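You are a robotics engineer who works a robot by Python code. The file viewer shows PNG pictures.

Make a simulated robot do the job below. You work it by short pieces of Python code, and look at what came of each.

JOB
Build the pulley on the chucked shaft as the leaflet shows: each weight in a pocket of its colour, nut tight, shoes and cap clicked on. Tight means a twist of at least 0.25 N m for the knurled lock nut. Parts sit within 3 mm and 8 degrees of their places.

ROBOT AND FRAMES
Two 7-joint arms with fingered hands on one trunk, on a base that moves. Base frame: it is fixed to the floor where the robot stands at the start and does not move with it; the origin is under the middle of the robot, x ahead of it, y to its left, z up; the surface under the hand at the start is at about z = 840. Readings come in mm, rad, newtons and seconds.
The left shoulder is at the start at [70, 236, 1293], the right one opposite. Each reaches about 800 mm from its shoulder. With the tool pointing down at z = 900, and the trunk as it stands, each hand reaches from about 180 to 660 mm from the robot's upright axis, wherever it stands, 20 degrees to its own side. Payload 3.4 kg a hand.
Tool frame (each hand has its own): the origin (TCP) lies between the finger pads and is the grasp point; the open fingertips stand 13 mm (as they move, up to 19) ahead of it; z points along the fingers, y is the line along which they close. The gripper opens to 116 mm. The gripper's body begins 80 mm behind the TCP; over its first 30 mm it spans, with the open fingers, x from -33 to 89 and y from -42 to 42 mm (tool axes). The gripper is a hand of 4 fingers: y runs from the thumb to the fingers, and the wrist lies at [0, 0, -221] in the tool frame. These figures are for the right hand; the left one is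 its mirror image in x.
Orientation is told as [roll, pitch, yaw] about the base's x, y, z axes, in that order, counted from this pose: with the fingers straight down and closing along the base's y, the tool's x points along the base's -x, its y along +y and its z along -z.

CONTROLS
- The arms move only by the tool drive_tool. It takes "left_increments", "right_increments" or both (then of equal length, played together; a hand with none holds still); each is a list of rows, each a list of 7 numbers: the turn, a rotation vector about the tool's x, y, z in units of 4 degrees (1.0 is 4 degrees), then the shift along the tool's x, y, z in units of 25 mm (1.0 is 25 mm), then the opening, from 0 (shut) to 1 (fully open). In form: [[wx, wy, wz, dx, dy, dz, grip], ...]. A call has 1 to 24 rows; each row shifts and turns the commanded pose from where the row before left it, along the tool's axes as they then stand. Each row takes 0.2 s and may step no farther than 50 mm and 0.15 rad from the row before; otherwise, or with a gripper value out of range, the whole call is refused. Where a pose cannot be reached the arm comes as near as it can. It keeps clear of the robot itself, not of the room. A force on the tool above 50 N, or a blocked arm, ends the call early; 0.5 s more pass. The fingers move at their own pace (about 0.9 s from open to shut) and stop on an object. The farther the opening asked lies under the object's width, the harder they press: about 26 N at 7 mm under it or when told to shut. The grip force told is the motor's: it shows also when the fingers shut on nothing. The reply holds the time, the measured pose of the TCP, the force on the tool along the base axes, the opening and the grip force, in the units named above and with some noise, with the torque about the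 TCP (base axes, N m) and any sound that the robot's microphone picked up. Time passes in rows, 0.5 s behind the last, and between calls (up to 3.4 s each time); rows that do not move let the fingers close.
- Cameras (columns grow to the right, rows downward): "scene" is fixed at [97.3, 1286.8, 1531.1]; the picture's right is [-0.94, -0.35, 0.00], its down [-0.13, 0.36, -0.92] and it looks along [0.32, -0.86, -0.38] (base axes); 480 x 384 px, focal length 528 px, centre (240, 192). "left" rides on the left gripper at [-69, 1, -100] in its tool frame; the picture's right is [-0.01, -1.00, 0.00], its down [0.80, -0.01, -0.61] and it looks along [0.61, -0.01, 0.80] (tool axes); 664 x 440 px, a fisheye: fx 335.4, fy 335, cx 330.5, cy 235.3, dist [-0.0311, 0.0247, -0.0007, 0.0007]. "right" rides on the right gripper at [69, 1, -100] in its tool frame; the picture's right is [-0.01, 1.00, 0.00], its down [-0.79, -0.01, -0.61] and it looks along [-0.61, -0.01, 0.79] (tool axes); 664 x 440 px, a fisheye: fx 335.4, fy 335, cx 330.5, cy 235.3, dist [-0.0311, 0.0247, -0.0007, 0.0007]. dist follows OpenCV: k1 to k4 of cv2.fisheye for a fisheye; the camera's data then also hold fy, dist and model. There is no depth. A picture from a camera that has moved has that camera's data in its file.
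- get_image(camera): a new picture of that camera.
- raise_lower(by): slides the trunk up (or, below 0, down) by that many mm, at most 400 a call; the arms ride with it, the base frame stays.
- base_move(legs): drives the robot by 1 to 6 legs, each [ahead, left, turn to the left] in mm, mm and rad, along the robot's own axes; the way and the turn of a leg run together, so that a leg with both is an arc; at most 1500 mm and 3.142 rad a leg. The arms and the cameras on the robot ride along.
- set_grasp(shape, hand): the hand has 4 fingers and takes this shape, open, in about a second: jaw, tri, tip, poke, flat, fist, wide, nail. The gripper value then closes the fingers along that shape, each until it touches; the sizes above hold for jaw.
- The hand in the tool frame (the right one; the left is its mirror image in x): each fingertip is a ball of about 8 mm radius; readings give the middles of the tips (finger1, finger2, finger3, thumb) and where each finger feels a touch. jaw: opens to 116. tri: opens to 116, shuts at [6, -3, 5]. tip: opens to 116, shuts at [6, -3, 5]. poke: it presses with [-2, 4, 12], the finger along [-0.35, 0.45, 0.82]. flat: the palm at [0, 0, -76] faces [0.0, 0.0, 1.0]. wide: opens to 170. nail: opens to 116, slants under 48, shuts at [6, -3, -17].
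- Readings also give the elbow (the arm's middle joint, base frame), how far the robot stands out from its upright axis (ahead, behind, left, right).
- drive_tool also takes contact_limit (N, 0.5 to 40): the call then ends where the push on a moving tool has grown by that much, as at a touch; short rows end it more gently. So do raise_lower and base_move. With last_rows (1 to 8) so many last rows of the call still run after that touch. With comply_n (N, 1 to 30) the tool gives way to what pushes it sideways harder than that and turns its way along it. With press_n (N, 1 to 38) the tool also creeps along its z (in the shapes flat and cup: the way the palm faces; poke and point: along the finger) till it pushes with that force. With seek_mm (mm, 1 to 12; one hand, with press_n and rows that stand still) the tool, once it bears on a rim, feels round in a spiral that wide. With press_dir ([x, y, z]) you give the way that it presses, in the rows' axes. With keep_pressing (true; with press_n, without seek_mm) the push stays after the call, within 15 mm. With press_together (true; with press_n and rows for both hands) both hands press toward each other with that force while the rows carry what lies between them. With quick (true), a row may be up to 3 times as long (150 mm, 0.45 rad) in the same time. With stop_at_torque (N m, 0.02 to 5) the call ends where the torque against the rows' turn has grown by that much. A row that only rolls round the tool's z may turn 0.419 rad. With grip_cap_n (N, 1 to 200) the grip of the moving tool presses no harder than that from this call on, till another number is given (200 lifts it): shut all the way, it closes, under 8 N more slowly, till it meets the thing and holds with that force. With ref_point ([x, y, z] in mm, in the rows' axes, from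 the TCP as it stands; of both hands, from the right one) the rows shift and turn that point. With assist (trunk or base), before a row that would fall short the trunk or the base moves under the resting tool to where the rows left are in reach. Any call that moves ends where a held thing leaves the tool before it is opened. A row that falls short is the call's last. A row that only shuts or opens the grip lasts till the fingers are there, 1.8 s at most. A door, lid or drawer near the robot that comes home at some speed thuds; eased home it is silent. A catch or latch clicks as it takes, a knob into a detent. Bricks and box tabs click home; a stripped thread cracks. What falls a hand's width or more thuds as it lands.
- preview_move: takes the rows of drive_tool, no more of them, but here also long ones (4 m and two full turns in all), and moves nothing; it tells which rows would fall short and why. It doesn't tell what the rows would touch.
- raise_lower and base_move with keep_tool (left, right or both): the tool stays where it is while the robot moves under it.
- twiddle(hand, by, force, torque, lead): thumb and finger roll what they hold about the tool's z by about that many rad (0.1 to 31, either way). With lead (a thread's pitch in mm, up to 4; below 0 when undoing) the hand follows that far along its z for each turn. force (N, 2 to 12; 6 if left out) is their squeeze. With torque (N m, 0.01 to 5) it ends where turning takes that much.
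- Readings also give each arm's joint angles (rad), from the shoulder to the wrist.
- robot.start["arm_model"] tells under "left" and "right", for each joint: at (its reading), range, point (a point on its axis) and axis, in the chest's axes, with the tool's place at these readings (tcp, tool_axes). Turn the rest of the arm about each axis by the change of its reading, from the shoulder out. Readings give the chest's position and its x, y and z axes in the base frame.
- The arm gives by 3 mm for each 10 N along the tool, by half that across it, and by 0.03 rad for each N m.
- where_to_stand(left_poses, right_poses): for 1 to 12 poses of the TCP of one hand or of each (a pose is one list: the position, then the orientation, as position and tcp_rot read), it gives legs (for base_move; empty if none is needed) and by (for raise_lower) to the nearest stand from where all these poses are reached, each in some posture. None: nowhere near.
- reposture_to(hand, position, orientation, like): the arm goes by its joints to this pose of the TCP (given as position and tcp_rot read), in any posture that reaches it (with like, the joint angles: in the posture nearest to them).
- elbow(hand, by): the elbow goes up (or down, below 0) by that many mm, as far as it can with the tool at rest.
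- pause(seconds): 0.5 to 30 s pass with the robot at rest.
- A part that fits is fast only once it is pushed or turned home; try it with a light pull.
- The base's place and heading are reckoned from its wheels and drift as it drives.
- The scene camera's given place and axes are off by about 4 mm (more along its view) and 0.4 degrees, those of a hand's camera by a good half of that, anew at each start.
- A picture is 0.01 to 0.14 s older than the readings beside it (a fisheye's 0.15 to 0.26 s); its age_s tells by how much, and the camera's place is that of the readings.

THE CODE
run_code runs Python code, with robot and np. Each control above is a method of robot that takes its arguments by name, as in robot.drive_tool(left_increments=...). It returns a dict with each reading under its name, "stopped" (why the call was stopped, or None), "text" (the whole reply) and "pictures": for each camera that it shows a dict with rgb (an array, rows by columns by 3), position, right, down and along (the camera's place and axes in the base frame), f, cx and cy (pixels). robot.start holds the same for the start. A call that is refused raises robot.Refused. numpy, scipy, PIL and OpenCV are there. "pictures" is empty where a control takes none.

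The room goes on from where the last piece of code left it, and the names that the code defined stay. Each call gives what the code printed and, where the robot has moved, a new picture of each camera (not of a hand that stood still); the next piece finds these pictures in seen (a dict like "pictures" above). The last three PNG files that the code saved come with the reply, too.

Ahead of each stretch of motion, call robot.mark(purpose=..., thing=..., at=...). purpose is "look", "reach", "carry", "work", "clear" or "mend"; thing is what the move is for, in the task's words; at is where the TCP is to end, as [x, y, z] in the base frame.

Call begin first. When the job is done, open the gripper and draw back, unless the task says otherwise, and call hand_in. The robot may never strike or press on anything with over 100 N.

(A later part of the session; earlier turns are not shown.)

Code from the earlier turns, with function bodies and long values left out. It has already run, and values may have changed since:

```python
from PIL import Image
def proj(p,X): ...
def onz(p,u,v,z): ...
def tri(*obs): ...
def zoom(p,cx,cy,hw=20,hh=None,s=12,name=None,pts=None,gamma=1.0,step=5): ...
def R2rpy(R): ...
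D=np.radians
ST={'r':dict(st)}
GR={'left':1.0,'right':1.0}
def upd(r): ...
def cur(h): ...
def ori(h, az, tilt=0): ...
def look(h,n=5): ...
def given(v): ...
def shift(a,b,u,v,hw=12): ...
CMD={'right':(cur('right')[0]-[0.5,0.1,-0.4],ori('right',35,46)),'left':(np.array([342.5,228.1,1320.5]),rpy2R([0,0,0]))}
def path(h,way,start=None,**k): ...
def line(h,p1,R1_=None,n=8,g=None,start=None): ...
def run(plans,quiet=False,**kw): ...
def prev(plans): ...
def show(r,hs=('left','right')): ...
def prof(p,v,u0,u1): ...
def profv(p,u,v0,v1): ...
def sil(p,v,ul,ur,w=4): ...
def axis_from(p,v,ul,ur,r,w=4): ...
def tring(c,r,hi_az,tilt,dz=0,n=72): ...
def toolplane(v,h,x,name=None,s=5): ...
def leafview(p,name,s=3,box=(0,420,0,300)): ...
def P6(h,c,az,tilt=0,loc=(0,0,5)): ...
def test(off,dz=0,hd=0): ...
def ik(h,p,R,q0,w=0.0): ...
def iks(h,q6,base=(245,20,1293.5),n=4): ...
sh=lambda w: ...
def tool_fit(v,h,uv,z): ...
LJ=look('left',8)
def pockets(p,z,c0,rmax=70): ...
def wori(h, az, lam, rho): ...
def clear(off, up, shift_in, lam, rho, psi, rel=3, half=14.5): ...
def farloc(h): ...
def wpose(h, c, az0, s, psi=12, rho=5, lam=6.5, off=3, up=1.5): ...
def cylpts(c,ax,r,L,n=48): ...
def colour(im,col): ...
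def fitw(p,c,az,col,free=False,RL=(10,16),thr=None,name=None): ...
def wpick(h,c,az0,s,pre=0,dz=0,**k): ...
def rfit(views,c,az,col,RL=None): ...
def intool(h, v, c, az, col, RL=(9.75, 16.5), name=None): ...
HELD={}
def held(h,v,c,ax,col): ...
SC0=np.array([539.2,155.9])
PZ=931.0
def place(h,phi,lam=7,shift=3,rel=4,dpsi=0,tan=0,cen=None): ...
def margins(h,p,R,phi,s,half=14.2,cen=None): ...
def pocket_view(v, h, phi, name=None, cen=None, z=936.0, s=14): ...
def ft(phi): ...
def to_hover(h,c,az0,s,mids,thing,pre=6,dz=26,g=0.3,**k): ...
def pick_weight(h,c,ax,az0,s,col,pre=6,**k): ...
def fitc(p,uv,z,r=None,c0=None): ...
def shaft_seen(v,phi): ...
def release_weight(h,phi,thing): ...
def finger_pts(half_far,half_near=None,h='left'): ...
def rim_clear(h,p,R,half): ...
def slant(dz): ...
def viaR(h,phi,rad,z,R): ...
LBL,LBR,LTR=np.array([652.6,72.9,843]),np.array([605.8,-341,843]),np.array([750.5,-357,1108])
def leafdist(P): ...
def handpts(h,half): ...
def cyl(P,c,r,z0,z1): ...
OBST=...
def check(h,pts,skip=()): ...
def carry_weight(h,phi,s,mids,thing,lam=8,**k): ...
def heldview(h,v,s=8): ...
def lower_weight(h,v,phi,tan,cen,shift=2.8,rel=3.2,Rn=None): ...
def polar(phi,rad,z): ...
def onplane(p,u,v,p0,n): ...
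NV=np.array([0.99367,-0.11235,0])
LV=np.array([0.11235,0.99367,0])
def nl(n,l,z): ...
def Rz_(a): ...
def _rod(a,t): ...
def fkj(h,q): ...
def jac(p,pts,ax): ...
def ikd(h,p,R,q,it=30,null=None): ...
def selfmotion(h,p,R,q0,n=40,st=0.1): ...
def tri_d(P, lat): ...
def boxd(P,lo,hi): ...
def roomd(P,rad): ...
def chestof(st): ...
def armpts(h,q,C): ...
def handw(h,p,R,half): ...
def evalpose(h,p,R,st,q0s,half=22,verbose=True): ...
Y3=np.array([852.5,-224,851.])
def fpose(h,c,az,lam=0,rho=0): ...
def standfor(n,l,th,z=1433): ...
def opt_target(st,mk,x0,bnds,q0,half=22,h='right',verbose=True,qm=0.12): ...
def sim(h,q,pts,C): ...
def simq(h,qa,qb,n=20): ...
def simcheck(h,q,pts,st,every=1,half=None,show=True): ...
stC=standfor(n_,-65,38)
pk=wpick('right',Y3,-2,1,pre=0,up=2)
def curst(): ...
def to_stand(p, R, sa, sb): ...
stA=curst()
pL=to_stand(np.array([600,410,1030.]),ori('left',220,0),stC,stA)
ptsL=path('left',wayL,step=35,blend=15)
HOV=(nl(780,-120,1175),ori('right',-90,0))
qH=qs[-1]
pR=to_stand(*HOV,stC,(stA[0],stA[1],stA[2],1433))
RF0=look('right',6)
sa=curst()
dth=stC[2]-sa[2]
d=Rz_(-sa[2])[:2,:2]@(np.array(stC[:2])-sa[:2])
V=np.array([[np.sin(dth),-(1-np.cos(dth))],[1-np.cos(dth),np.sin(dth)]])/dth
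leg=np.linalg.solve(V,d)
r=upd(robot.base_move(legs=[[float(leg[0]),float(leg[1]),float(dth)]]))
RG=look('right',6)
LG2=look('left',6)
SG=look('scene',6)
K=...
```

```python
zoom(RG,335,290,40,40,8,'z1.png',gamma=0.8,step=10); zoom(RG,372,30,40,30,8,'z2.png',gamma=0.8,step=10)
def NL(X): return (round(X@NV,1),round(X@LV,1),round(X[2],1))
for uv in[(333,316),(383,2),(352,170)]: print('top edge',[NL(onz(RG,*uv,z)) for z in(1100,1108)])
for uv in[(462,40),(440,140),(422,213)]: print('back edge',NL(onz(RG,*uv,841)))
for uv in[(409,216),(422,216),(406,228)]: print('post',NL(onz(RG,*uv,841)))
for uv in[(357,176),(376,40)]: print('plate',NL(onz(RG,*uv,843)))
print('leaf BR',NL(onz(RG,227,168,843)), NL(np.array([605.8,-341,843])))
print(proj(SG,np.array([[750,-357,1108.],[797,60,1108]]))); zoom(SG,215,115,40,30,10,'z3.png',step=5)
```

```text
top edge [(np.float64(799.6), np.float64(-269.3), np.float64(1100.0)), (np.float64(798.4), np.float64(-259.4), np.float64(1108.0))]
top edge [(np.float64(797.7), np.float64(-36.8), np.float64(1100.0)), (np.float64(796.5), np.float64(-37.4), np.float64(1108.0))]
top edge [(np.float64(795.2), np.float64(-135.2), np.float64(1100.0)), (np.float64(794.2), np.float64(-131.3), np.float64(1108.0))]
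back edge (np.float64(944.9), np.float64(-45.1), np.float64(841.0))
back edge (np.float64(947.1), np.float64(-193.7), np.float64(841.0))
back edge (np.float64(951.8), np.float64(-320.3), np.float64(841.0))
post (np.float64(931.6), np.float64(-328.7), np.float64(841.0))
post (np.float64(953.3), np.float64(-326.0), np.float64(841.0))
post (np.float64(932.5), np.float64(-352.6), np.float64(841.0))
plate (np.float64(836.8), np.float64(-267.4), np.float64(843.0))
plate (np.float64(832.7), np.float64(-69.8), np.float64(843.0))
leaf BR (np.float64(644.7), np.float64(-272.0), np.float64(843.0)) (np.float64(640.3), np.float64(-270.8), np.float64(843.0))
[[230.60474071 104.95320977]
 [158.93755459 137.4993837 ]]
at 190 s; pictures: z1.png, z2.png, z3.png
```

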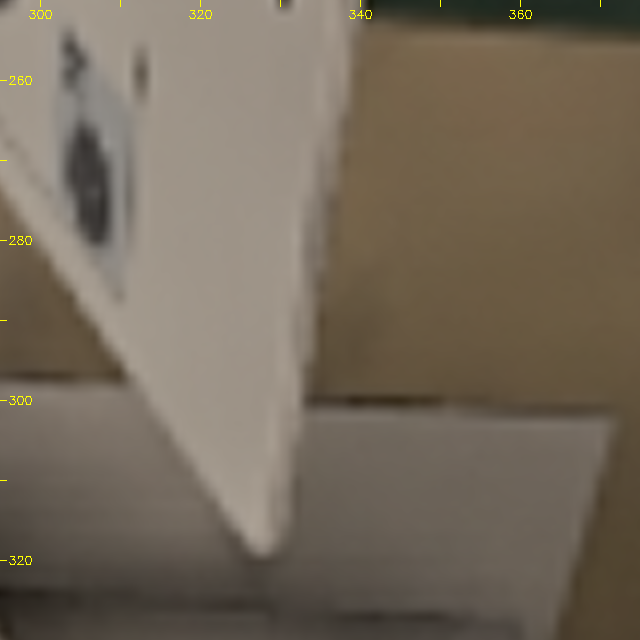

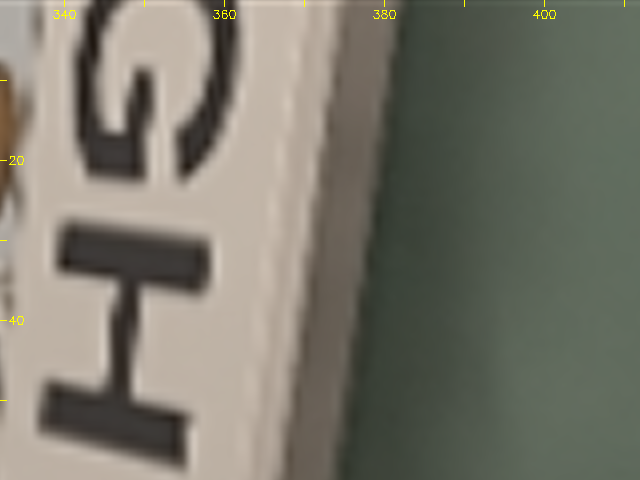

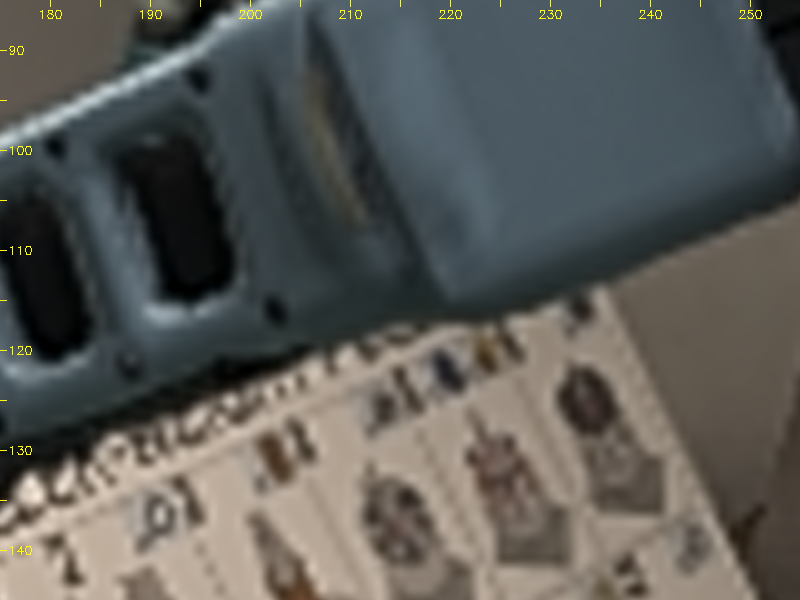

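```python
LBL=LBL+6*NV; WALL=950.
def tri_d(P,lat):
    n=P@NV; z=P[:,2]; l=P@LV; T=np.array([[644,843],[834,843],[770,1072.]]); d=np.full(len(P),1e9); ins=np.ones(len(P),bool); Q=np.stack([n,z],1)
    for a,b in zip(T,np.roll(T,-1,0)):
        e=b-a; t=np.clip((Q-a)@e/(e@e),0,1); d=np.minimum(d,np.linalg.norm(Q-a-t[:,None]*e,axis=1)); ins&=(e[0]*(Q-a)[:,1]-e[1]*(Q-a)[:,0])>=0
    return np.hypot(np.where(ins,0,d),l-lat)-3
def roomd(P,rad):
    return {'leaf':(leafdist(P)-2-rad).min(),'gus':(np.minimum(tri_d(P,-193),tri_d(P,53))-rad).min(),'wall':(WALL-P@NV-rad).min(),
     'post':(boxd(P,[930,-360,0],[990,-325,2000])-rad).min(),'rail':(boxd(P,[932,-900,1320],[990,900,1440])-rad).min(),'shaft':(np.minimum(cyl(P,SC0,15,900,1021),cyl(P,SC0,10,900,1058))-rad).min()}
def curq(h): return np.array(ST['r'][h+'_joint angles'])
def chestof(st): return np.array([st[0]+5*np.cos(st[2]),st[1]+5*np.sin(st[2])-2,st[3]]),Rz_(st[2])
h='right'; c,ax=np.array([855,-218.4,851.]),92.5; az0=ax-90; pk=wpick(h,c,az0,1,pre=1,up=2); print(NL(pk[0]))
wayin=[(nl(850,-118,1158),ori(h,-90,0),0.24),(nl(867,-118,1120),ori(h,-90,0),0.24),(nl(868,-118,985),ori(h,-85,0),0.24),(nl(869,-118,925),ori(h,-58,0),0.24),(nl(866,-122,897),ori(h,-25,-2),0.24),(pk[0]+[0,0,26],pk[1],0.24),(*pk,0.24)]
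pin_=path(h,wayin,step=25,blend=15); qs=simcheck(h,curq(h),pin_,curst())
for i in range(0,len(pin_),3): print(i,NL(pin_[i][0]),qs[i].round(2))
```

```text
(np.float64(859.9), np.float64(-126.5), np.float64(859.9))
26 {'Aleaf': (20, 25), 'Awall': (23, 22), 'Arail': (19, 5), 'Hleaf': (15, 6), 'Hgus': (20, 23), 'Hwall': (19, 22), 'Hrail': (15, 5), 'lim': (9, 13), 'err': (0, 25)} q end [ 1.1   1.11 -2.36  1.16  1.96 -0.55 -1.25] el [ 737. -236. 1353.]
0 (np.float64(792.9), np.float64(-119.5), np.float64(1172.0)) [ 1.67  2.23 -1.78  2.29  1.44 -1.51  0.74]
3 (np.float64(856.5), np.float64(-118.0), np.float64(1143.5)) [ 1.68  2.02 -1.87  2.02  1.44 -1.42  0.69]
6 (np.float64(867.4), np.float64(-118.0), np.float64(1071.1)) [ 1.64  1.9  -2.08  1.88  1.41 -1.17  0.66]
9 (np.float64(867.9), np.float64(-118.0), np.float64(996.6)) [ 1.6   1.71 -2.3   1.72  1.44 -0.88  0.64]
12 (np.float64(868.7), np.float64(-118.0), np.float64(943.2)) [ 1.5   1.5  -2.45  1.56  1.58 -0.63  0.31]
15 (np.float64(867.7), np.float64(-119.7), np.float64(913.1)) [ 1.38  1.37 -2.47  1.44  1.77 -0.5  -0.17]
18 (np.float64(865.5), np.float64(-122.4), np.float64(896.2)) [ 1.27  1.3  -2.42  1.35  1.91 -0.48 -0.66]
21 (np.float64(862.1), np.float64(-124.9), np.float64(889.9)) [ 1.23  1.24 -2.4   1.3   1.89 -0.56 -0.99]
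24 (np.float64(859.9), np.float64(-126.5), np.float64(867.3)) [ 1.13  1.14 -2.37  1.2   1.93 -0.56 -1.22]
at 190 s; pictures: none, as the robot has not moved
```

```python
robot.mark(purpose='reach',thing='yellow weight',at=list(pk[0]))
r=run({h:pin_[:12]}); print(qs[11].round(2)); v=look(h,6); c,ax=fitw(v,c,ax,'y',RL=(9.75,16.6))
```

```text
right pos [851.2, -215.2, 959.4] rot [-0.002, 0.002, -1.285] F [0.2, 0.4, 0.2] M [0.01, -0.01, 0.03] w 26.6 gf 0.0
   tips [[20.0, 21.6, 5.1], [-18.8, 21.9, 5.2], [-18.8, -22.3, 5.0], [17.8, -22.3, 4.6]] q [1.45, 1.578, -2.316, 1.618, 1.517, -0.705, 0.449] elbow [682.0, -328.7, 1414.1]
    {'stopped': None, 'clock': 192.8, "right joints allow a turn about the tool's z of": [2.443, -3.316], 'robot x, y, heading': [297.1, 21.3, 0.67], 'chest position': [302.1, 20.5, 1436.2]}
   err right [ 1.5 -0.4 -0.2] [ 0.001  0.002 -0.001]
[ 1.54  1.57 -2.41  1.61  1.52 -0.71  0.44]
weight [ 856.43 -217.01] axis 90.8 [] res 0.17
at 193 s; pictures: scene, right
```

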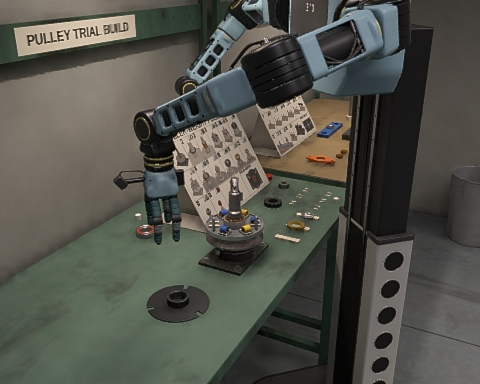

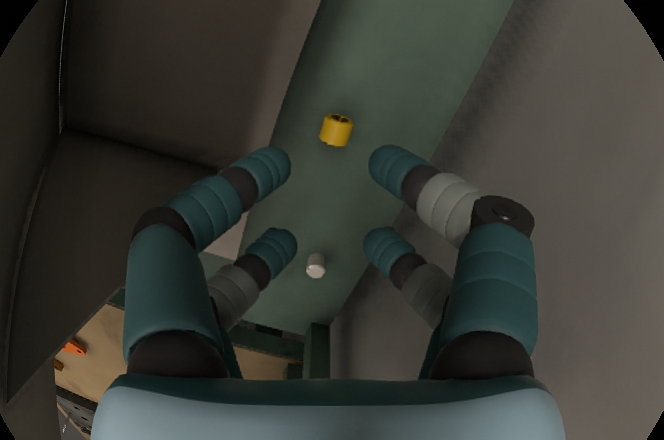

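```python
RH1=v
print('gusset',NL(onz(v,61,130,843)),NL(onz(v,205,162,843)),'shoe',tri((v,316,271),(RG,407.5,169.5)))
az0=ax-90; pk=wpick(h,c,az0,1,pre=1,up=2)
way=[(nl(869,-118,925),ori(h,-58,0),0.24),(nl(866,-121,897),ori(h,-25,-2),0.24),(pk[0]+[0,0,26],pk[1],0.24)]
pts=path(h,way,step=25,blend=15); qs=simcheck(h,curq(h),pts+[(*pk,0.24)],curst())
r=run({h:pts}); print(qs[-2].round(2)); v=look(h,6); c,ax=fitw(v,c,ax,'y',RL=(9.75,16.6),name='z1.png')
```

```text
gusset (np.float64(653.5), np.float64(-190.1), np.float64(843.0)) (np.float64(794.8), np.float64(-179.0), np.float64(843.0)) shoe (array([ 875.51203545, -345.71639027,  847.27710979]), [1.09, 1.09])
15 {'Aleaf': (21, 14), 'Awall': (22, 14), 'Hleaf': (17, 5), 'Hgus': (24, 13), 'Hwall': (18, 14), 'lim': (18, 2), 'err': (-1, 12)} q end [ 1.06  1.11 -2.29  1.14  1.95 -0.57 -1.23] el [ 735. -237. 1351.]
right pos [843.7, -219.5, 885.4] rot [-0.086, 0.131, 0.211] F [0.4, 0.0, -0.9] M [0.0, 0.0, 0.01] w 26.6 gf 0.0
   tips [[20.0, 21.6, 5.1], [-18.8, 21.9, 5.2], [-18.8, -22.3, 5.0], [17.8, -22.3, 4.6]] q [1.023, 1.26, -2.098, 1.288, 1.705, -0.67, -1.107] elbow [721.4, -266.0, 1368.0]
    {'stopped': None, 'clock': 196.7, "right joints allow a turn about the tool's z of": [4.189, -1.92], 'robot x, y, heading': [297.1, 21.3, 0.67], 'chest position': [302.2, 20.7, 1436.2]}
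   err right [ 2.2  1.  -0.5] [-0.002  0.001 -0.003]
[ 1.17  1.21 -2.33  1.27  1.83 -0.61 -1.15]
weight [ 853.62 -216.49] axis 89.4 [] res 0.37
at 197 s; pictures: scene, right, z1.png
```

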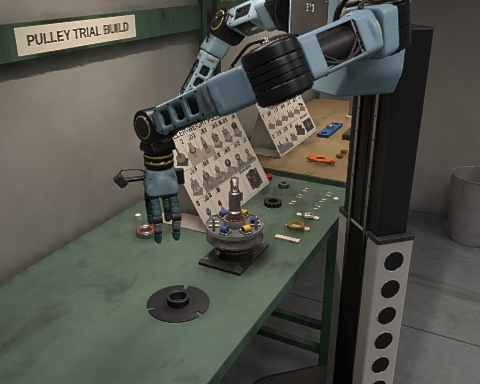

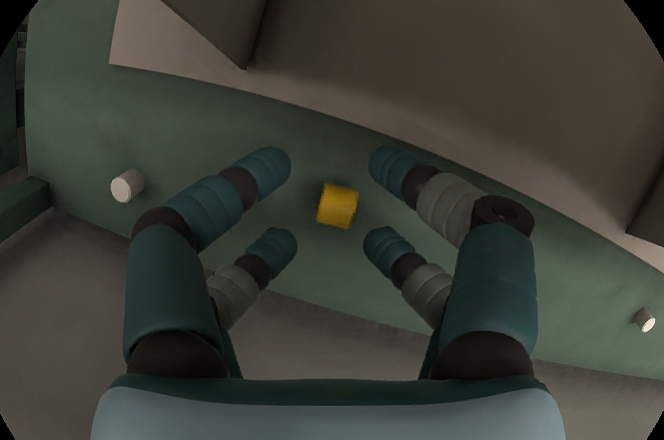

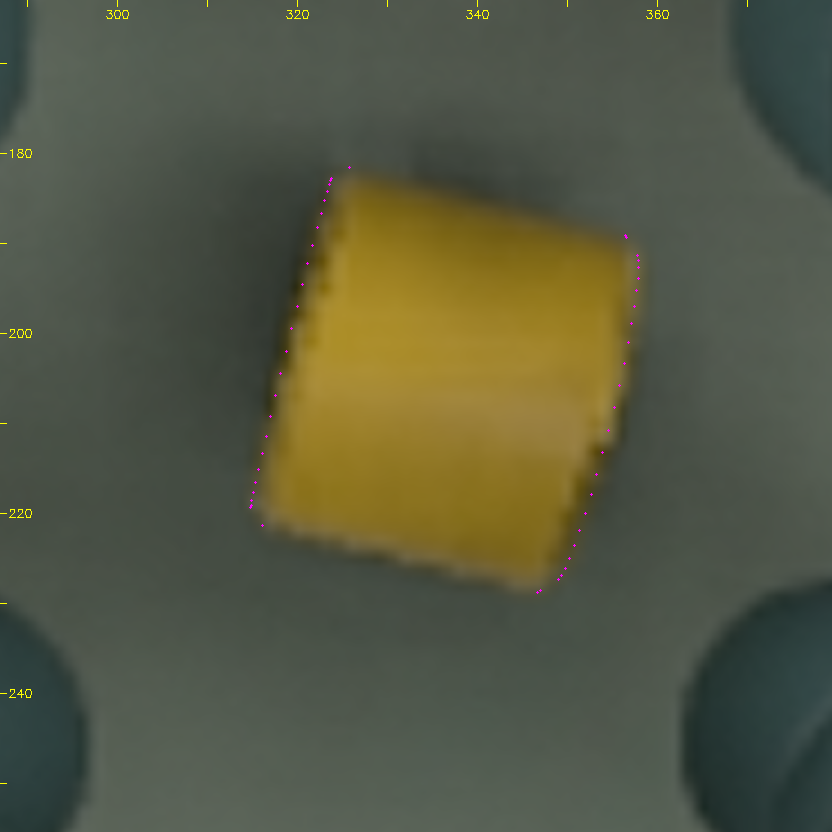

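```python
RH2=v
for z in(846,848,851,854):
    print(z); 
    for w_ in(RG,RH1,RH2): fitw(w_,np.array([855,-217,z]),90,'y',RL=(9.75,16.6))
fitw(RH2,c,90,'y',free=True); fitw(RH1,c,90,'y',free=True)
pk=wpick(h,c,ax-90,1,pre=1,up=2); qs=simcheck(h,curq(h),line(h,*pk,n=4,g=0.24),curst())
print('gusset corner',NL(onz(v,248,69,843)),'plate corner',NL(onz(v,110,65,843)),'shoes',onz(v,121,189,858),onz(v,648,322,858))
```

```text
846
weight [ 856.06 -219.41] axis 94.3 [] res 0.38
weight [ 856.96 -218.71] axis 91.3 [] res 0.45
weight [ 855.91 -216.04] axis 88.8 [] res 0.47
848
weight [ 855.62 -219.  ] axis 93.4 [] res 0.32
weight [ 856.76 -218.03] axis 91.0 [] res 0.31
weight [ 855.01 -216.28] axis 89.6 [] res 0.39
851
weight [ 854.95 -218.41] axis 92.5 [] res 0.29
weight [ 856.43 -217.01] axis 90.8 [] res 0.17
weight [ 853.62 -216.49] axis 89.4 [] res 0.37
854
weight [ 854.28 -217.83] axis 91.8 [] res 0.27
weight [ 856.09 -216.  ] axis 90.6 [] res 0.17
weight [ 852.46 -216.67] axis 88.4 [] res 0.4
weight [ 853.62 -216.48] axis 89.4 [ 9.59 16.91] res 0.24
weight [ 856.43 -217.01] axis 90.8 [ 9.81 16.56] res 0.14
4 {'Aleaf': (18, 3), 'Awall': (22, 0), 'Hleaf': (27, 0), 'Hgus': (25, 0), 'Hwall': (19, 0), 'err': (-1, 3)} q end [ 0.93  1.16 -2.09  1.16  1.81 -0.62 -1.16] el [ 727. -249. 1346.]
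gusset corner (np.float64(824.3), np.float64(-179.3), np.float64(843.0)) plate corner (np.float64(837.0), np.float64(-261.2), np.float64(843.0)) shoes [ 867.73510532 -333.29574244  858.        ] [878.6712296  50.6270647 858.       ]
at 197 s; pictures: none, as the robot has not moved
```

```python
def roomd(P,rad):
    return {'leaf':(leafdist(P)-2-rad).min(),'gus':(np.minimum(tri_d(P,-185),tri_d(P,53))-rad).min(),'wall':(WALL-P@NV-rad).min(),
     'post':(boxd(P,[930,-360,0],[990,-325,2000])-rad).min(),'rail':(boxd(P,[932,-900,1320],[990,900,1440])-rad).min(),'shaft':(np.minimum(cyl(P,SC0,15,900,1021),cyl(P,SC0,10,900,1058))-rad).min()}
c=np.array([854.2,-216.5,850.5]); ax=89.8; az0=ax-90
v=pick_weight(h,c,ax,az0,1,'y',pre=1); Image.fromarray(heldview(h,v)).save('z1.png')
```

```text
weight [ 854.19 -216.61] axis 89.4 [] res 0.31
stop None left to go [ 0.  -0.8 -1.1]
right pos [838.4, -220.7, 857.3] rot [-0.087, 0.131, 0.196] F [0.5, -0.7, -0.7] M [0.01, 0.03, -0.01] w 6.2 gf 7.1
   tips [[19.1, 5.3, 3.8], [-18.3, 14.7, 3.8], [-18.2, -13.7, 4.4], [18.0, -5.8, 2.5]] q [0.972, 1.164, -2.145, 1.18, 1.822, -0.6, -1.154] elbow [728.5, -248.5, 1349.6]
    {'stopped': None, 'clock': 203.9, 'left_mean force': [-0.1, -0.15, 0.41], 'right_mean force': [-0.04, -0.31, -0.33], 'right_touch': [None, [-17.9, 9.0, 5.1], [-18.8, -8.5, 3.1], None], "right joints allow a turn about the tool's z of": [4.189, -1.745], 'robot x, y, heading': [297.1, 21.3, 0.67], 'chest position': [302.2, 20.9, 1433.5]}
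   err right [ 1.3  0.8 -1.4] [-0.003  0.    -0.   ]
weight [ 853.71 -216.88] axis 93.6 [] res 0.4
in tool [-16.52   1.17   4.6 ] [-0.131  0.986 -0.103]
at 205 s; pictures: scene, right, z1.png
```

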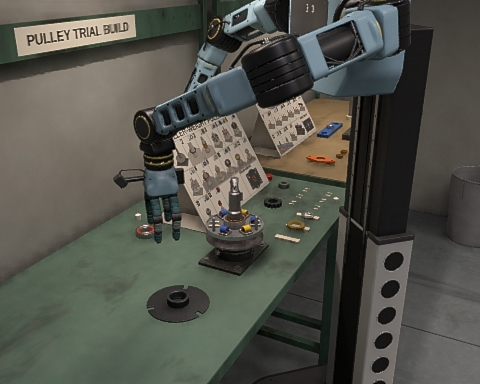

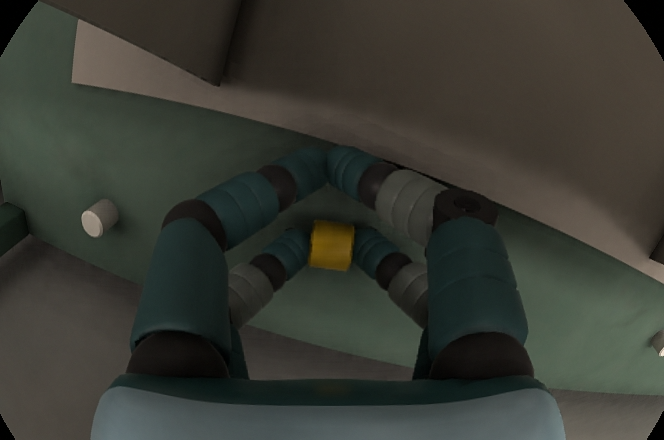

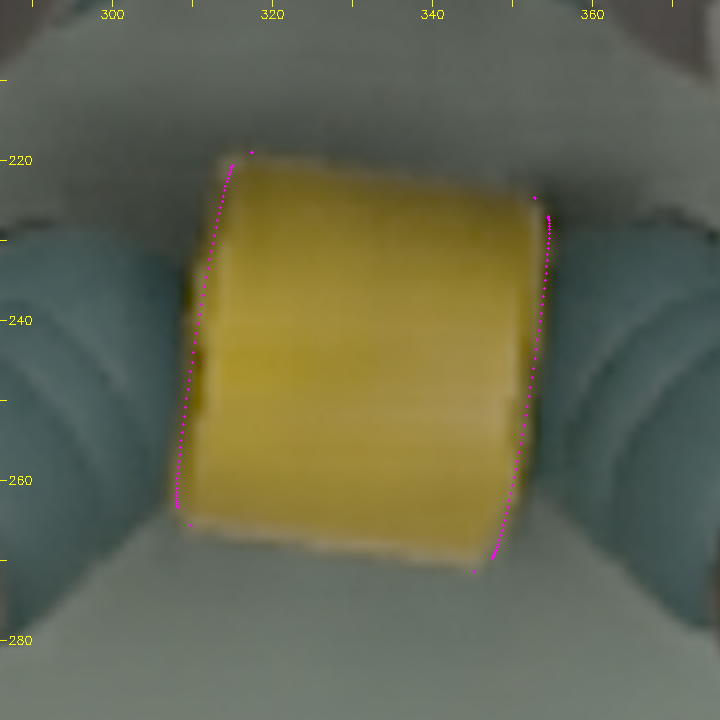

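```python
RH3=v
p,R=CMD[h]; hov=place(h,24.4,lam=8,dpsi=2,shift=-1,rel=26); f,l=ft(24.4); print(hov[0],margins(h,*place(h,24.4,lam=8,dpsi=2,shift=2.5),24.4,1))
pre_=(hov[0]-28*f+[4,0,40],hov[1])
way=[(p+[0,0,28],R),(nl(866,-121,899),ori(h,-25,-2)),(nl(869,-118,927),ori(h,-58,0)),(nl(868,-118,985),ori(h,-85,0)),(nl(866,-112,1125),ori(h,-92,0)),(nl(820,-70,1155),ori(h,-100,0)),(nl(700,70,1145),ori(h,-122,0)),(nl(625,215,1075),ori(h,-143,-4)),pre_]
pts=path(h,way,step=35,blend=15); qs=simcheck(h,curq(h),pts,curst(),half=15)
for i in range(0,len(pts),4): print(i,pts[i][0].round(),qs[i].round(2))
```

```text
[598.15458429 186.34846729 973.92784333] pin 2.0 palm 3.0 tip-low 4.4
35 {'Aleaf': (24, 0), 'Awall': (25, 1), 'Arail': (20, 17), 'Hleaf': (16, 7), 'Hgus': (16, 0), 'Hwall': (21, 1), 'Hrail': (16, 17), 'lim': (0, 30), 'err': (-29, 31)} q end [ 0.8   0.61 -1.45  1.98  0.73 -1.4   3.  ] el [ 721. -118. 1269.]
0 [ 837. -221.  877.] [ 1.04  1.23 -2.16  1.26  1.76 -0.64 -1.12]
4 [ 844. -219.  896.] [ 1.08  1.33 -2.15  1.35  1.79 -0.57 -0.73]
8 [ 849. -216.  915.] [ 1.15  1.42 -2.17  1.45  1.68 -0.56 -0.15]
12 [ 850. -215.  958.] [ 1.26  1.57 -2.13  1.61  1.53 -0.7   0.42]
16 [ 849. -211. 1062.] [ 1.39  1.84 -1.91  1.87  1.46 -1.07  0.7 ]
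20 [ 805. -158. 1154.] [ 1.47  1.97 -1.7   2.21  1.47 -1.37  1.1 ]
24 [ 729.  -46. 1147.] [ 1.46  1.68 -1.74  2.46  1.36 -1.39  1.93]
28 [ 674.   69. 1109.] [ 1.38  1.13 -1.79  2.38  1.2  -1.36  2.72]
32 [ 635.  176. 1039.] [ 0.91  0.69 -1.5   2.07  0.85 -1.44  3.  ]
at 205 s; pictures: none, as the robot has not moved
```

```python
robot.mark(purpose='carry',thing='yellow weight',at=list(place(h,24.4)[0]))
r=run({h:pts[:20]}); print(qs[19].round(2))
r0=prev({h:pts[20:]})
if r['stopped'] is None and 'every row' in r0['text']:
    r=run({h:pts[20:]}); v=look(h,6); cen=shaft_seen(v,24.4)
```

```text
right pos [824.8, -180.0, 1142.3] rot [0.004, 0.001, -1.686] F [-0.6, 0.6, -0.4] M [0.01, 0.0, 0.02] w 6.1 gf 6.7
   tips [[19.1, 5.3, 3.8], [-18.3, 14.7, 3.8], [-18.2, -13.7, 4.4], [18.0, -5.8, 2.5]] q [1.363, 1.965, -1.656, 2.114, 1.492, -1.288, 0.941] elbow [602.2, -374.2, 1451.0]
    {'stopped': None, 'clock': 209.5, 'right_touch': [None, [-17.1, 8.8, 4.2], [-18.9, -8.2, 3.3], None], "right joints allow a turn about the tool's z of": [1.92, -3.84], 'robot x, y, heading': [297.1, 21.3, 0.67], 'chest position': [302.3, 20.9, 1436.0]}
   err right [-0.   2.1  0.4] [ 0.001 -0.004 -0.001]
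[ 1.46  1.96 -1.72  2.1   1.48 -1.33  0.93]
every row is in reach
right fingertips at the last pose, as now bent (base frame): [[648.0, 206.0, 1012.0], [622.0, 176.0, 1005.0], [606.0, 200.0, 1007.0], [641.0, 214.0, 1013.0]]
right pos [628.9, 199.1, 1013.3] rot [-0.079, 0.154, -2.547] F [-0.4, -0.4, 1.1] M [0.01, -0.01, 0.02] w 5.8 gf 6.6
   tips [[19.1, 5.3, 3.8], [-18.6, 14.4, 4.4], [-18.2, -13.7, 4.4], [18.0, -5.8, 2.5]] q [0.806, 0.613, -1.466, 1.977, 0.721, -1.4, 3.012] elbow [721.8, -117.5, 1272.5]
    {'stopped': None, 'clock': 213.8, 'right_touch': [None, [-17.6, 9.0, 3.4], [-19.6, -8.1, 3.9], None], "right joints allow a turn about the tool's z of": [0.873, -6.283], 'robot x, y, heading': [297.1, 21.3, 0.67], 'chest position': [302.5, 22.7, 1434.5]}
   err right [ 1.2  1.2 -0.6] [-0.003 -0.004  0.   ]
shaft (array([539.32, 158.62,  18.  ]), np.float64(0.17), 24) tan -2.43 inward -1.23
shaft (array([540.23, 158.1 ,  22.  ]), np.float64(0.19), 23) tan -1.58 inward -1.85
at 214 s; pictures: scene, right
```

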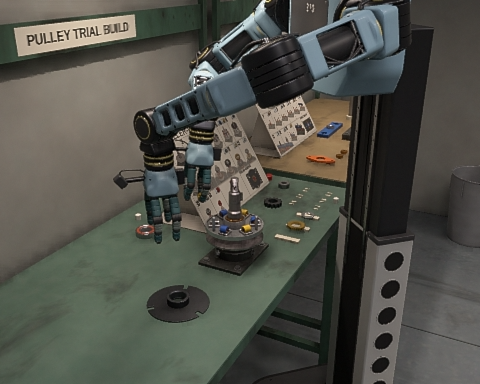

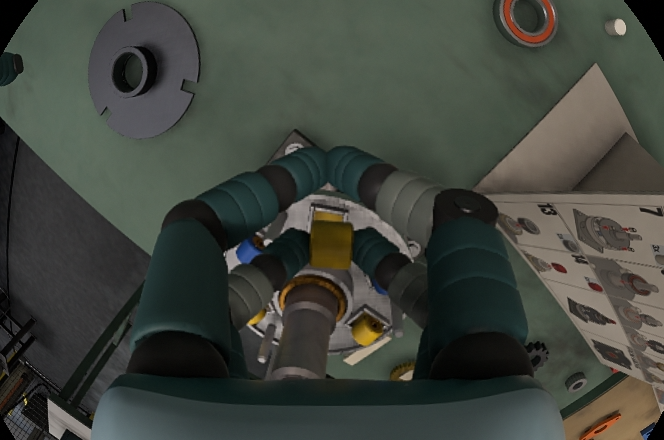

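```python
RH4=v; SC0_A=SC0.copy()
def setSC(c):
    global SC0,OBST
    d=np.array(c)-SC0; SC0=np.array(c,float); OBST=[(n,cc+d,r_,z0,z1) for n,cc,r_,z0,z1 in OBST]
setSC([539.8,158.3])
hov=place(h,24.4,lam=8,dpsi=2,shift=-1.5,rel=26)
pts=path(h,[(hov[0]-6*f+[0,0,14],hov[1]),hov],step=20,blend=10); check(h,pts)
r=run({h:pts}); v=look(h,6); pocket_view(v,h,24.4,'z1.png'); cen=shaft_seen(v,24.4); Image.fromarray(heldview(h,v)).save('z2.png')
```

```text
clear 5 {'shaft': (11.9, 4), 'shaft2': (20.4, 4), 'sheaves': (21.1, 4), 'wts': (6.1, 4), 'pin': (3.9, 4), 'leaflet': (127.0, 4), 'table': (116.1, 4)}
right pos [601.0, 189.8, 972.2] rot [-0.079, 0.154, -2.547] F [0.6, -0.1, -0.7] M [0.05, -0.02, 0.01] w 5.8 gf 6.8
   tips [[19.1, 5.3, 3.8], [-18.6, 14.4, 4.4], [-18.2, -13.7, 4.4], [18.0, -5.8, 2.5]] q [0.621, 0.565, -1.421, 1.932, 0.555, -1.389, 2.998] elbow [693.6, -128.4, 1238.4]
    {'stopped': None, 'clock': 215.5, 'right_touch': [None, [-18.6, 8.8, 3.9], [-19.3, -7.4, 3.8], None], "right joints allow a turn about the tool's z of": [0.873, -6.283], 'robot x, y, heading': [297.1, 21.3, 0.67], 'chest position': [302.3, 22.6, 1434.3]}
   err right [ 1.8  0.8 -1.7] [-0.003 -0.004  0.   ]
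roller: tan 0.00 inward -3.50 rel 24.25 yaw 2.0 tilt 0.3
shaft (array([540.28, 160.32,  18.  ]), np.float64(0.13), 24) tan -1.64 inward -1.27
shaft (array([540.28, 160.23,  22.  ]), np.float64(0.31), 41) tan -1.56 inward -1.23
at 215 s; pictures: scene, right, z1.png, z2.png
```

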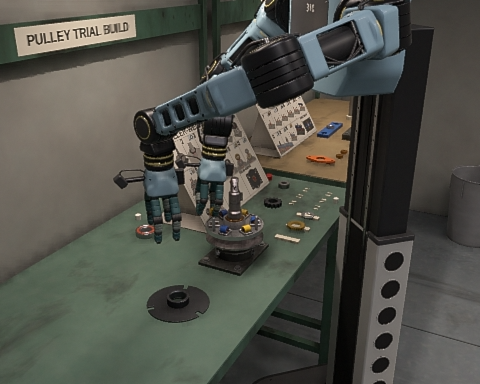

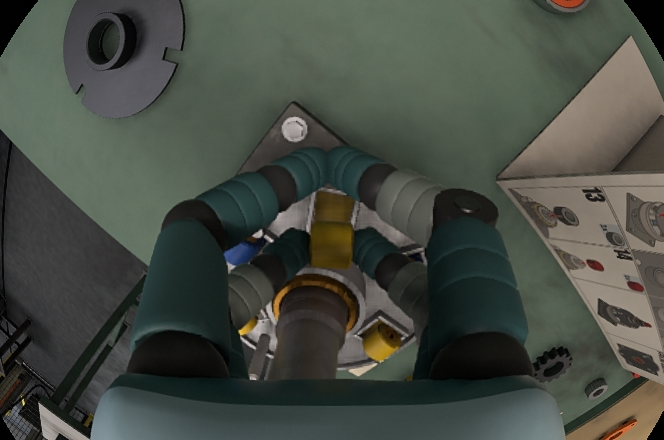

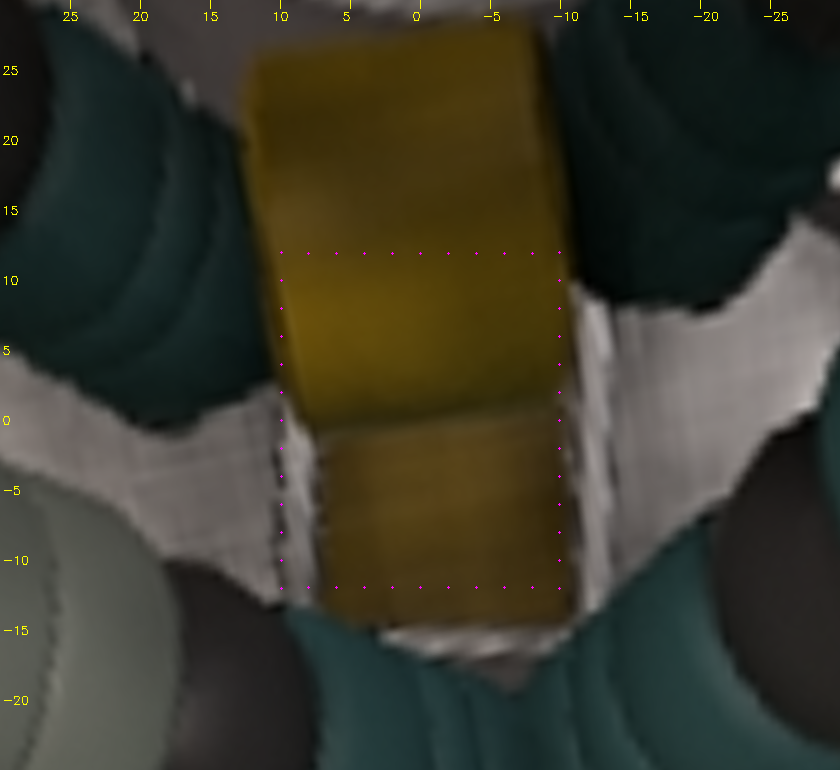

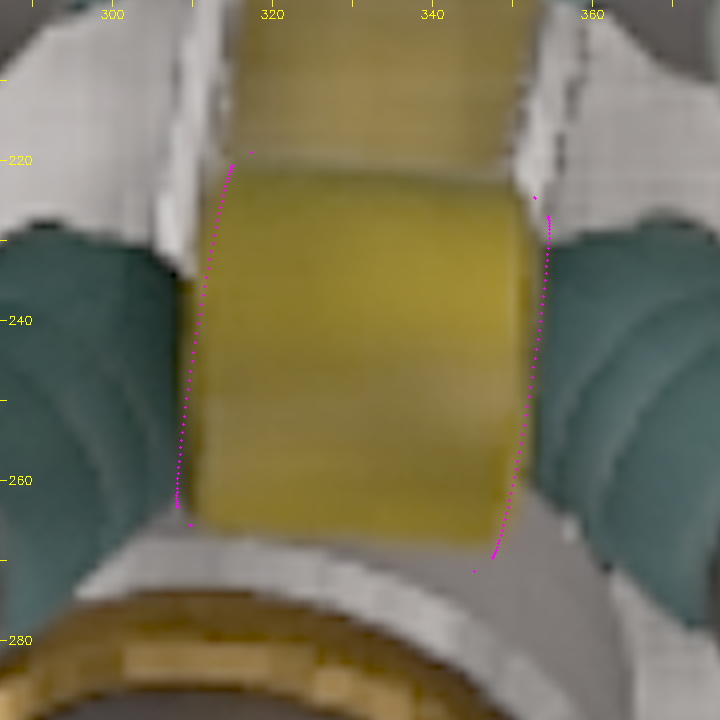

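```python
a_=np.array([-0.045,0.998,-0.05]); HELD[h]=(HELD[h][0]+[0,-0.1,0],a_/np.linalg.norm(a_)); Image.fromarray(heldview(h,v)).save('z2.png'); pocket_view(v,h,24.4)
p,R=v['tcp']
for dy in(0,-2,-3,-4,-5):
    Rn=Rz_(D(dy))@R; cpos=np.array([*cen,PZ+9.8+4])-f*(50-2.5); print(dy,margins(h,cpos-Rn@HELD[h][0],Rn,24.4,1,cen=cen))
```

```text
roller: tan -0.09 inward -3.48 rel 24.25 yaw 7.4 tilt -2.0
0 pin 2.0 palm 2.7 tip-low 4.5
-2 pin 1.1 palm 3.0 tip-low 4.5
-3 pin 0.6 palm 3.1 tip-low 4.5
-4 pin 0.2 palm 3.2 tip-low 4.5
-5 pin -0.3 palm 3.2 tip-low 4.5
at 215 s; pictures: z2.png
```

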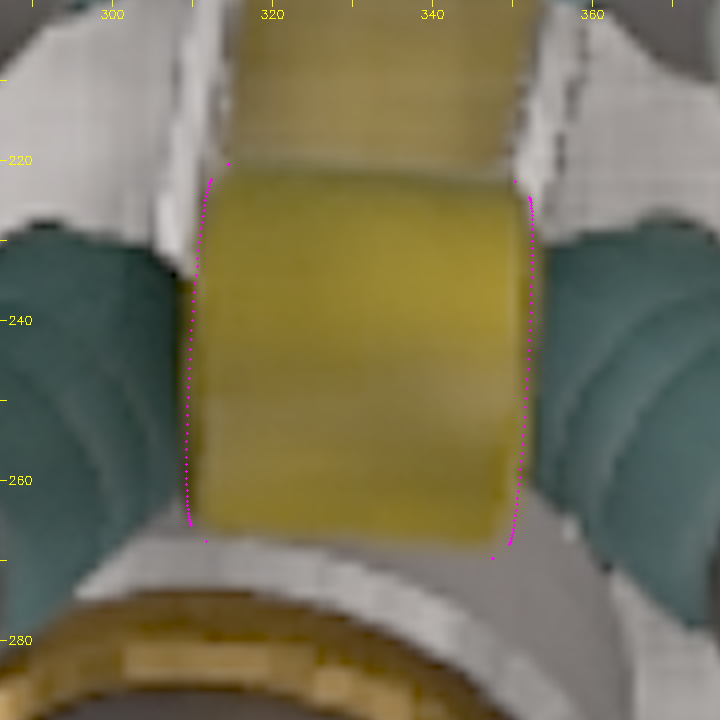

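```python
Rn=Rz_(D(-2.8))@CMD[h][1]
v=lower_weight(h,v,24.4,-1.8,cen,shift=2.3,rel=3.8,Rn=Rn)
```

```text
move [-4.8 -0.3 -0. ] -20.5
right pos [596.3, 189.2, 953.9] rot [-0.08, 0.151, -2.595] F [0.0, -0.9, -0.2] M [0.03, -0.03, 0.04] w 5.8 gf 6.6
   tips [[19.1, 5.3, 3.8], [-18.6, 14.4, 4.4], [-18.2, -13.7, 4.4], [18.0, -5.8, 2.5]] q [0.347, 0.482, -1.171, 1.871, 0.379, -1.44, 2.857] elbow [639.5, -141.1, 1202.4]
    {'stopped': None, 'clock': 217.8, 'right_touch': [None, [-18.4, 9.4, 3.2], [-18.2, -8.3, 3.5], None], "right joints allow a turn about the tool's z of": [0.873, -6.283], 'robot x, y, heading': [297.1, 21.3, 0.67], 'chest position': [301.2, 23.0, 1436.0]}
   err right [1.5 1.2 0.4] [-0.004 -0.001  0.001]
roller: tan -2.23 inward 1.21 rel 6.00 yaw 4.6 tilt -2.1
at 218 s; pictures: scene, right, z1.png
```

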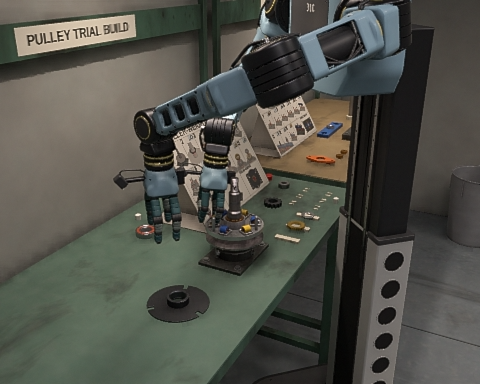

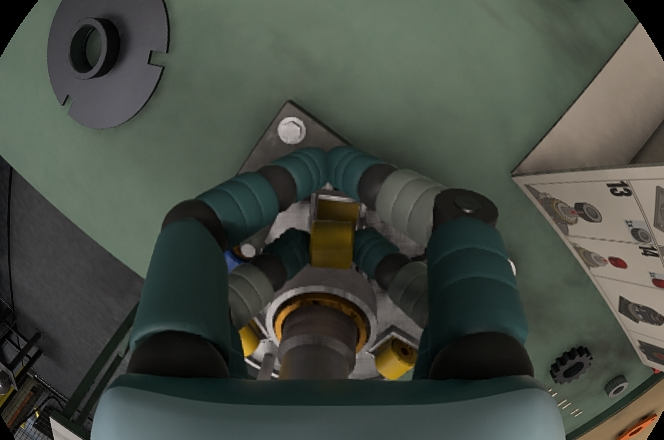

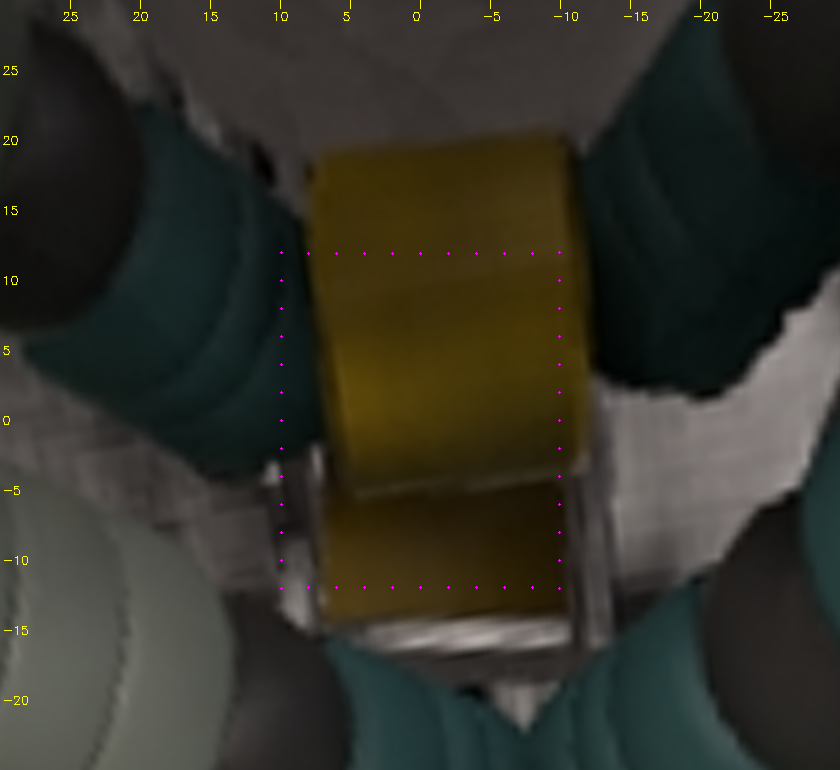

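```python
p,R=CMD[h]
r=run({h:line(h,p+0.4*l+[0,0,-1.5],n=1)},contact_limit=2)
v=release_weight(h,24.4,'yellow weight')
```

```text
right pos [596.9, 187.9, 951.8] rot [-0.08, 0.151, -2.595] F [-0.3, -0.1, -0.9] M [0.02, -0.01, 0.02] w 5.8 gf 6.8
   tips [[19.1, 5.3, 3.8], [-18.6, 14.4, 4.4], [-18.2, -13.7, 4.4], [18.0, -5.8, 2.5]] q [0.323, 0.471, -1.147, 1.866, 0.363, -1.443, 2.838] elbow [633.5, -141.7, 1200.3]
    {'stopped': None, 'clock': 218.5, 'right_touch': [None, [-18.0, 9.4, 3.9], [-18.7, -8.1, 4.1], None], "right joints allow a turn about the tool's z of": [0.873, -6.283], 'robot x, y, heading': [297.1, 21.3, 0.67], 'chest position': [301.3, 23.0, 1435.9]}
   err right [ 1.9  0.3 -0.2] [-0.004 -0.001  0.001]
None [-0.4, -0.7, -0.5] [None, None, [-10.9, -31.5, -11.5], None]
at 220 s; pictures: scene, right, z2.png
```

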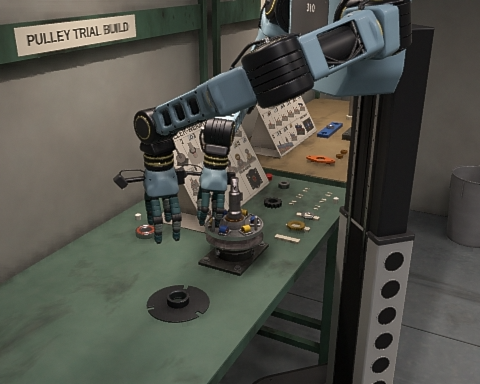

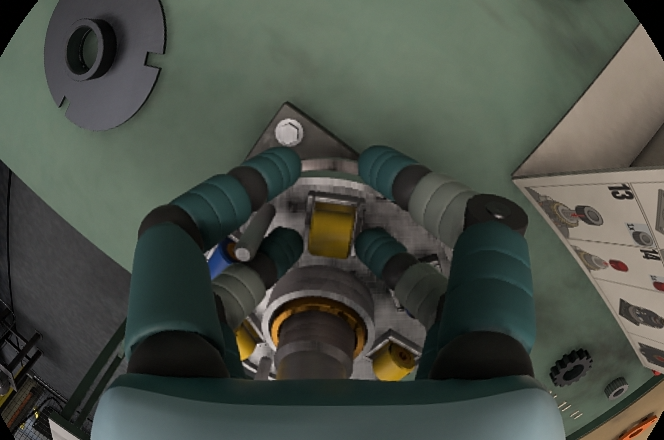

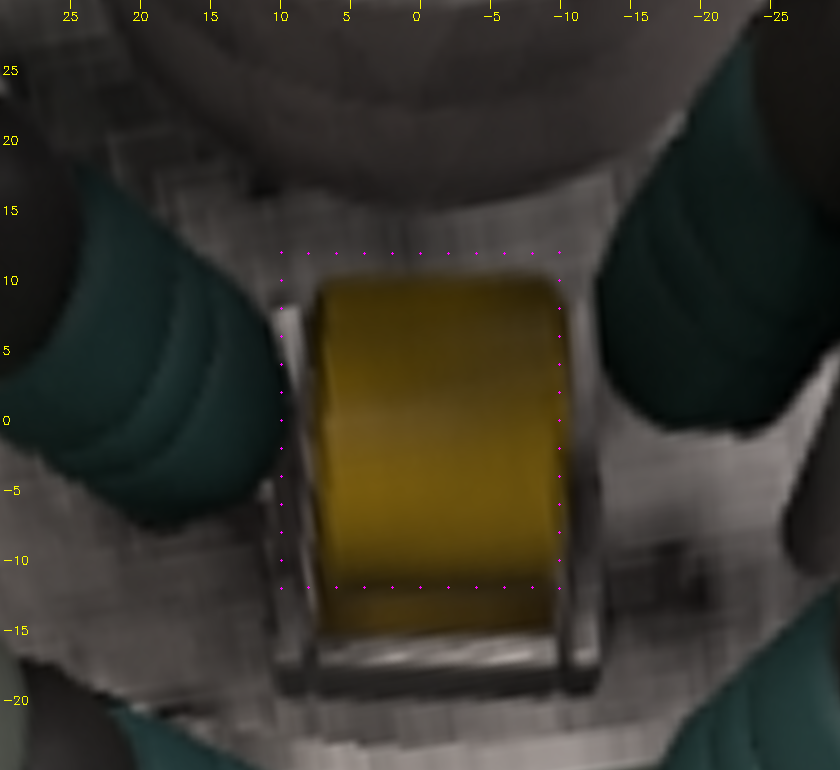

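```python
RH5=v; p,R=CMD[h]
way=[(p+0.8*l+[0,0,18],R,0.17),(p-8*f+[0,0,42],R,0.17),(np.array([655,175,1060.]),ori(h,-152,0),0.6)]
pts=path(h,way,step=35,blend=15); simcheck(h,curq(h),pts,curst())
robot.mark(purpose='clear',thing='yellow weight',at=list(pts[-1][0]))
r=run({h:pts}); RW=look(h,6); u=proj(RW,np.array([*SC0,940.])); zoom(RW,u[0],u[1],85,75,5,'z1.png',gamma=0.7,step=10)
LG2=look('left',8); zoom(LG2,321,115,90,80,5,'z2.png',gamma=0.7,step=10)
```

```text
6 {'Hshaft': (7, 0), 'lim': (16, 5), 'err': (0, 5)} q end [ 0.47  0.48 -0.89  1.97  0.69 -1.85  2.76] el [ 669. -123. 1219.]
right pos [657.2, 176.4, 1059.0] rot [0.002, 0.006, -2.656] F [0.4, -1.1, 0.1] M [0.01, -0.01, 0.02] w 69.4 gf 0.0
   tips [[18.7, 42.1, 5.5], [-18.9, 42.2, 4.6], [-18.5, -41.1, 5.7], [18.1, -42.2, 5.1]] q [0.361, 0.393, -0.77, 1.977, 0.559, -1.923, 2.665] elbow [640.2, -122.1, 1200.5]
    {'stopped': None, 'clock': 222.2, "right joints allow a turn about the tool's z of": [0.524, -6.109], 'robot x, y, heading': [297.1, 21.3, 0.67], 'chest position': [301.7, 23.3, 1435.9]}
   err right [ 2.2  1.4 -1. ] [ 0.001 -0.006 -0.003]
at 222 s; pictures: scene, right, z1.png, z2.png
```

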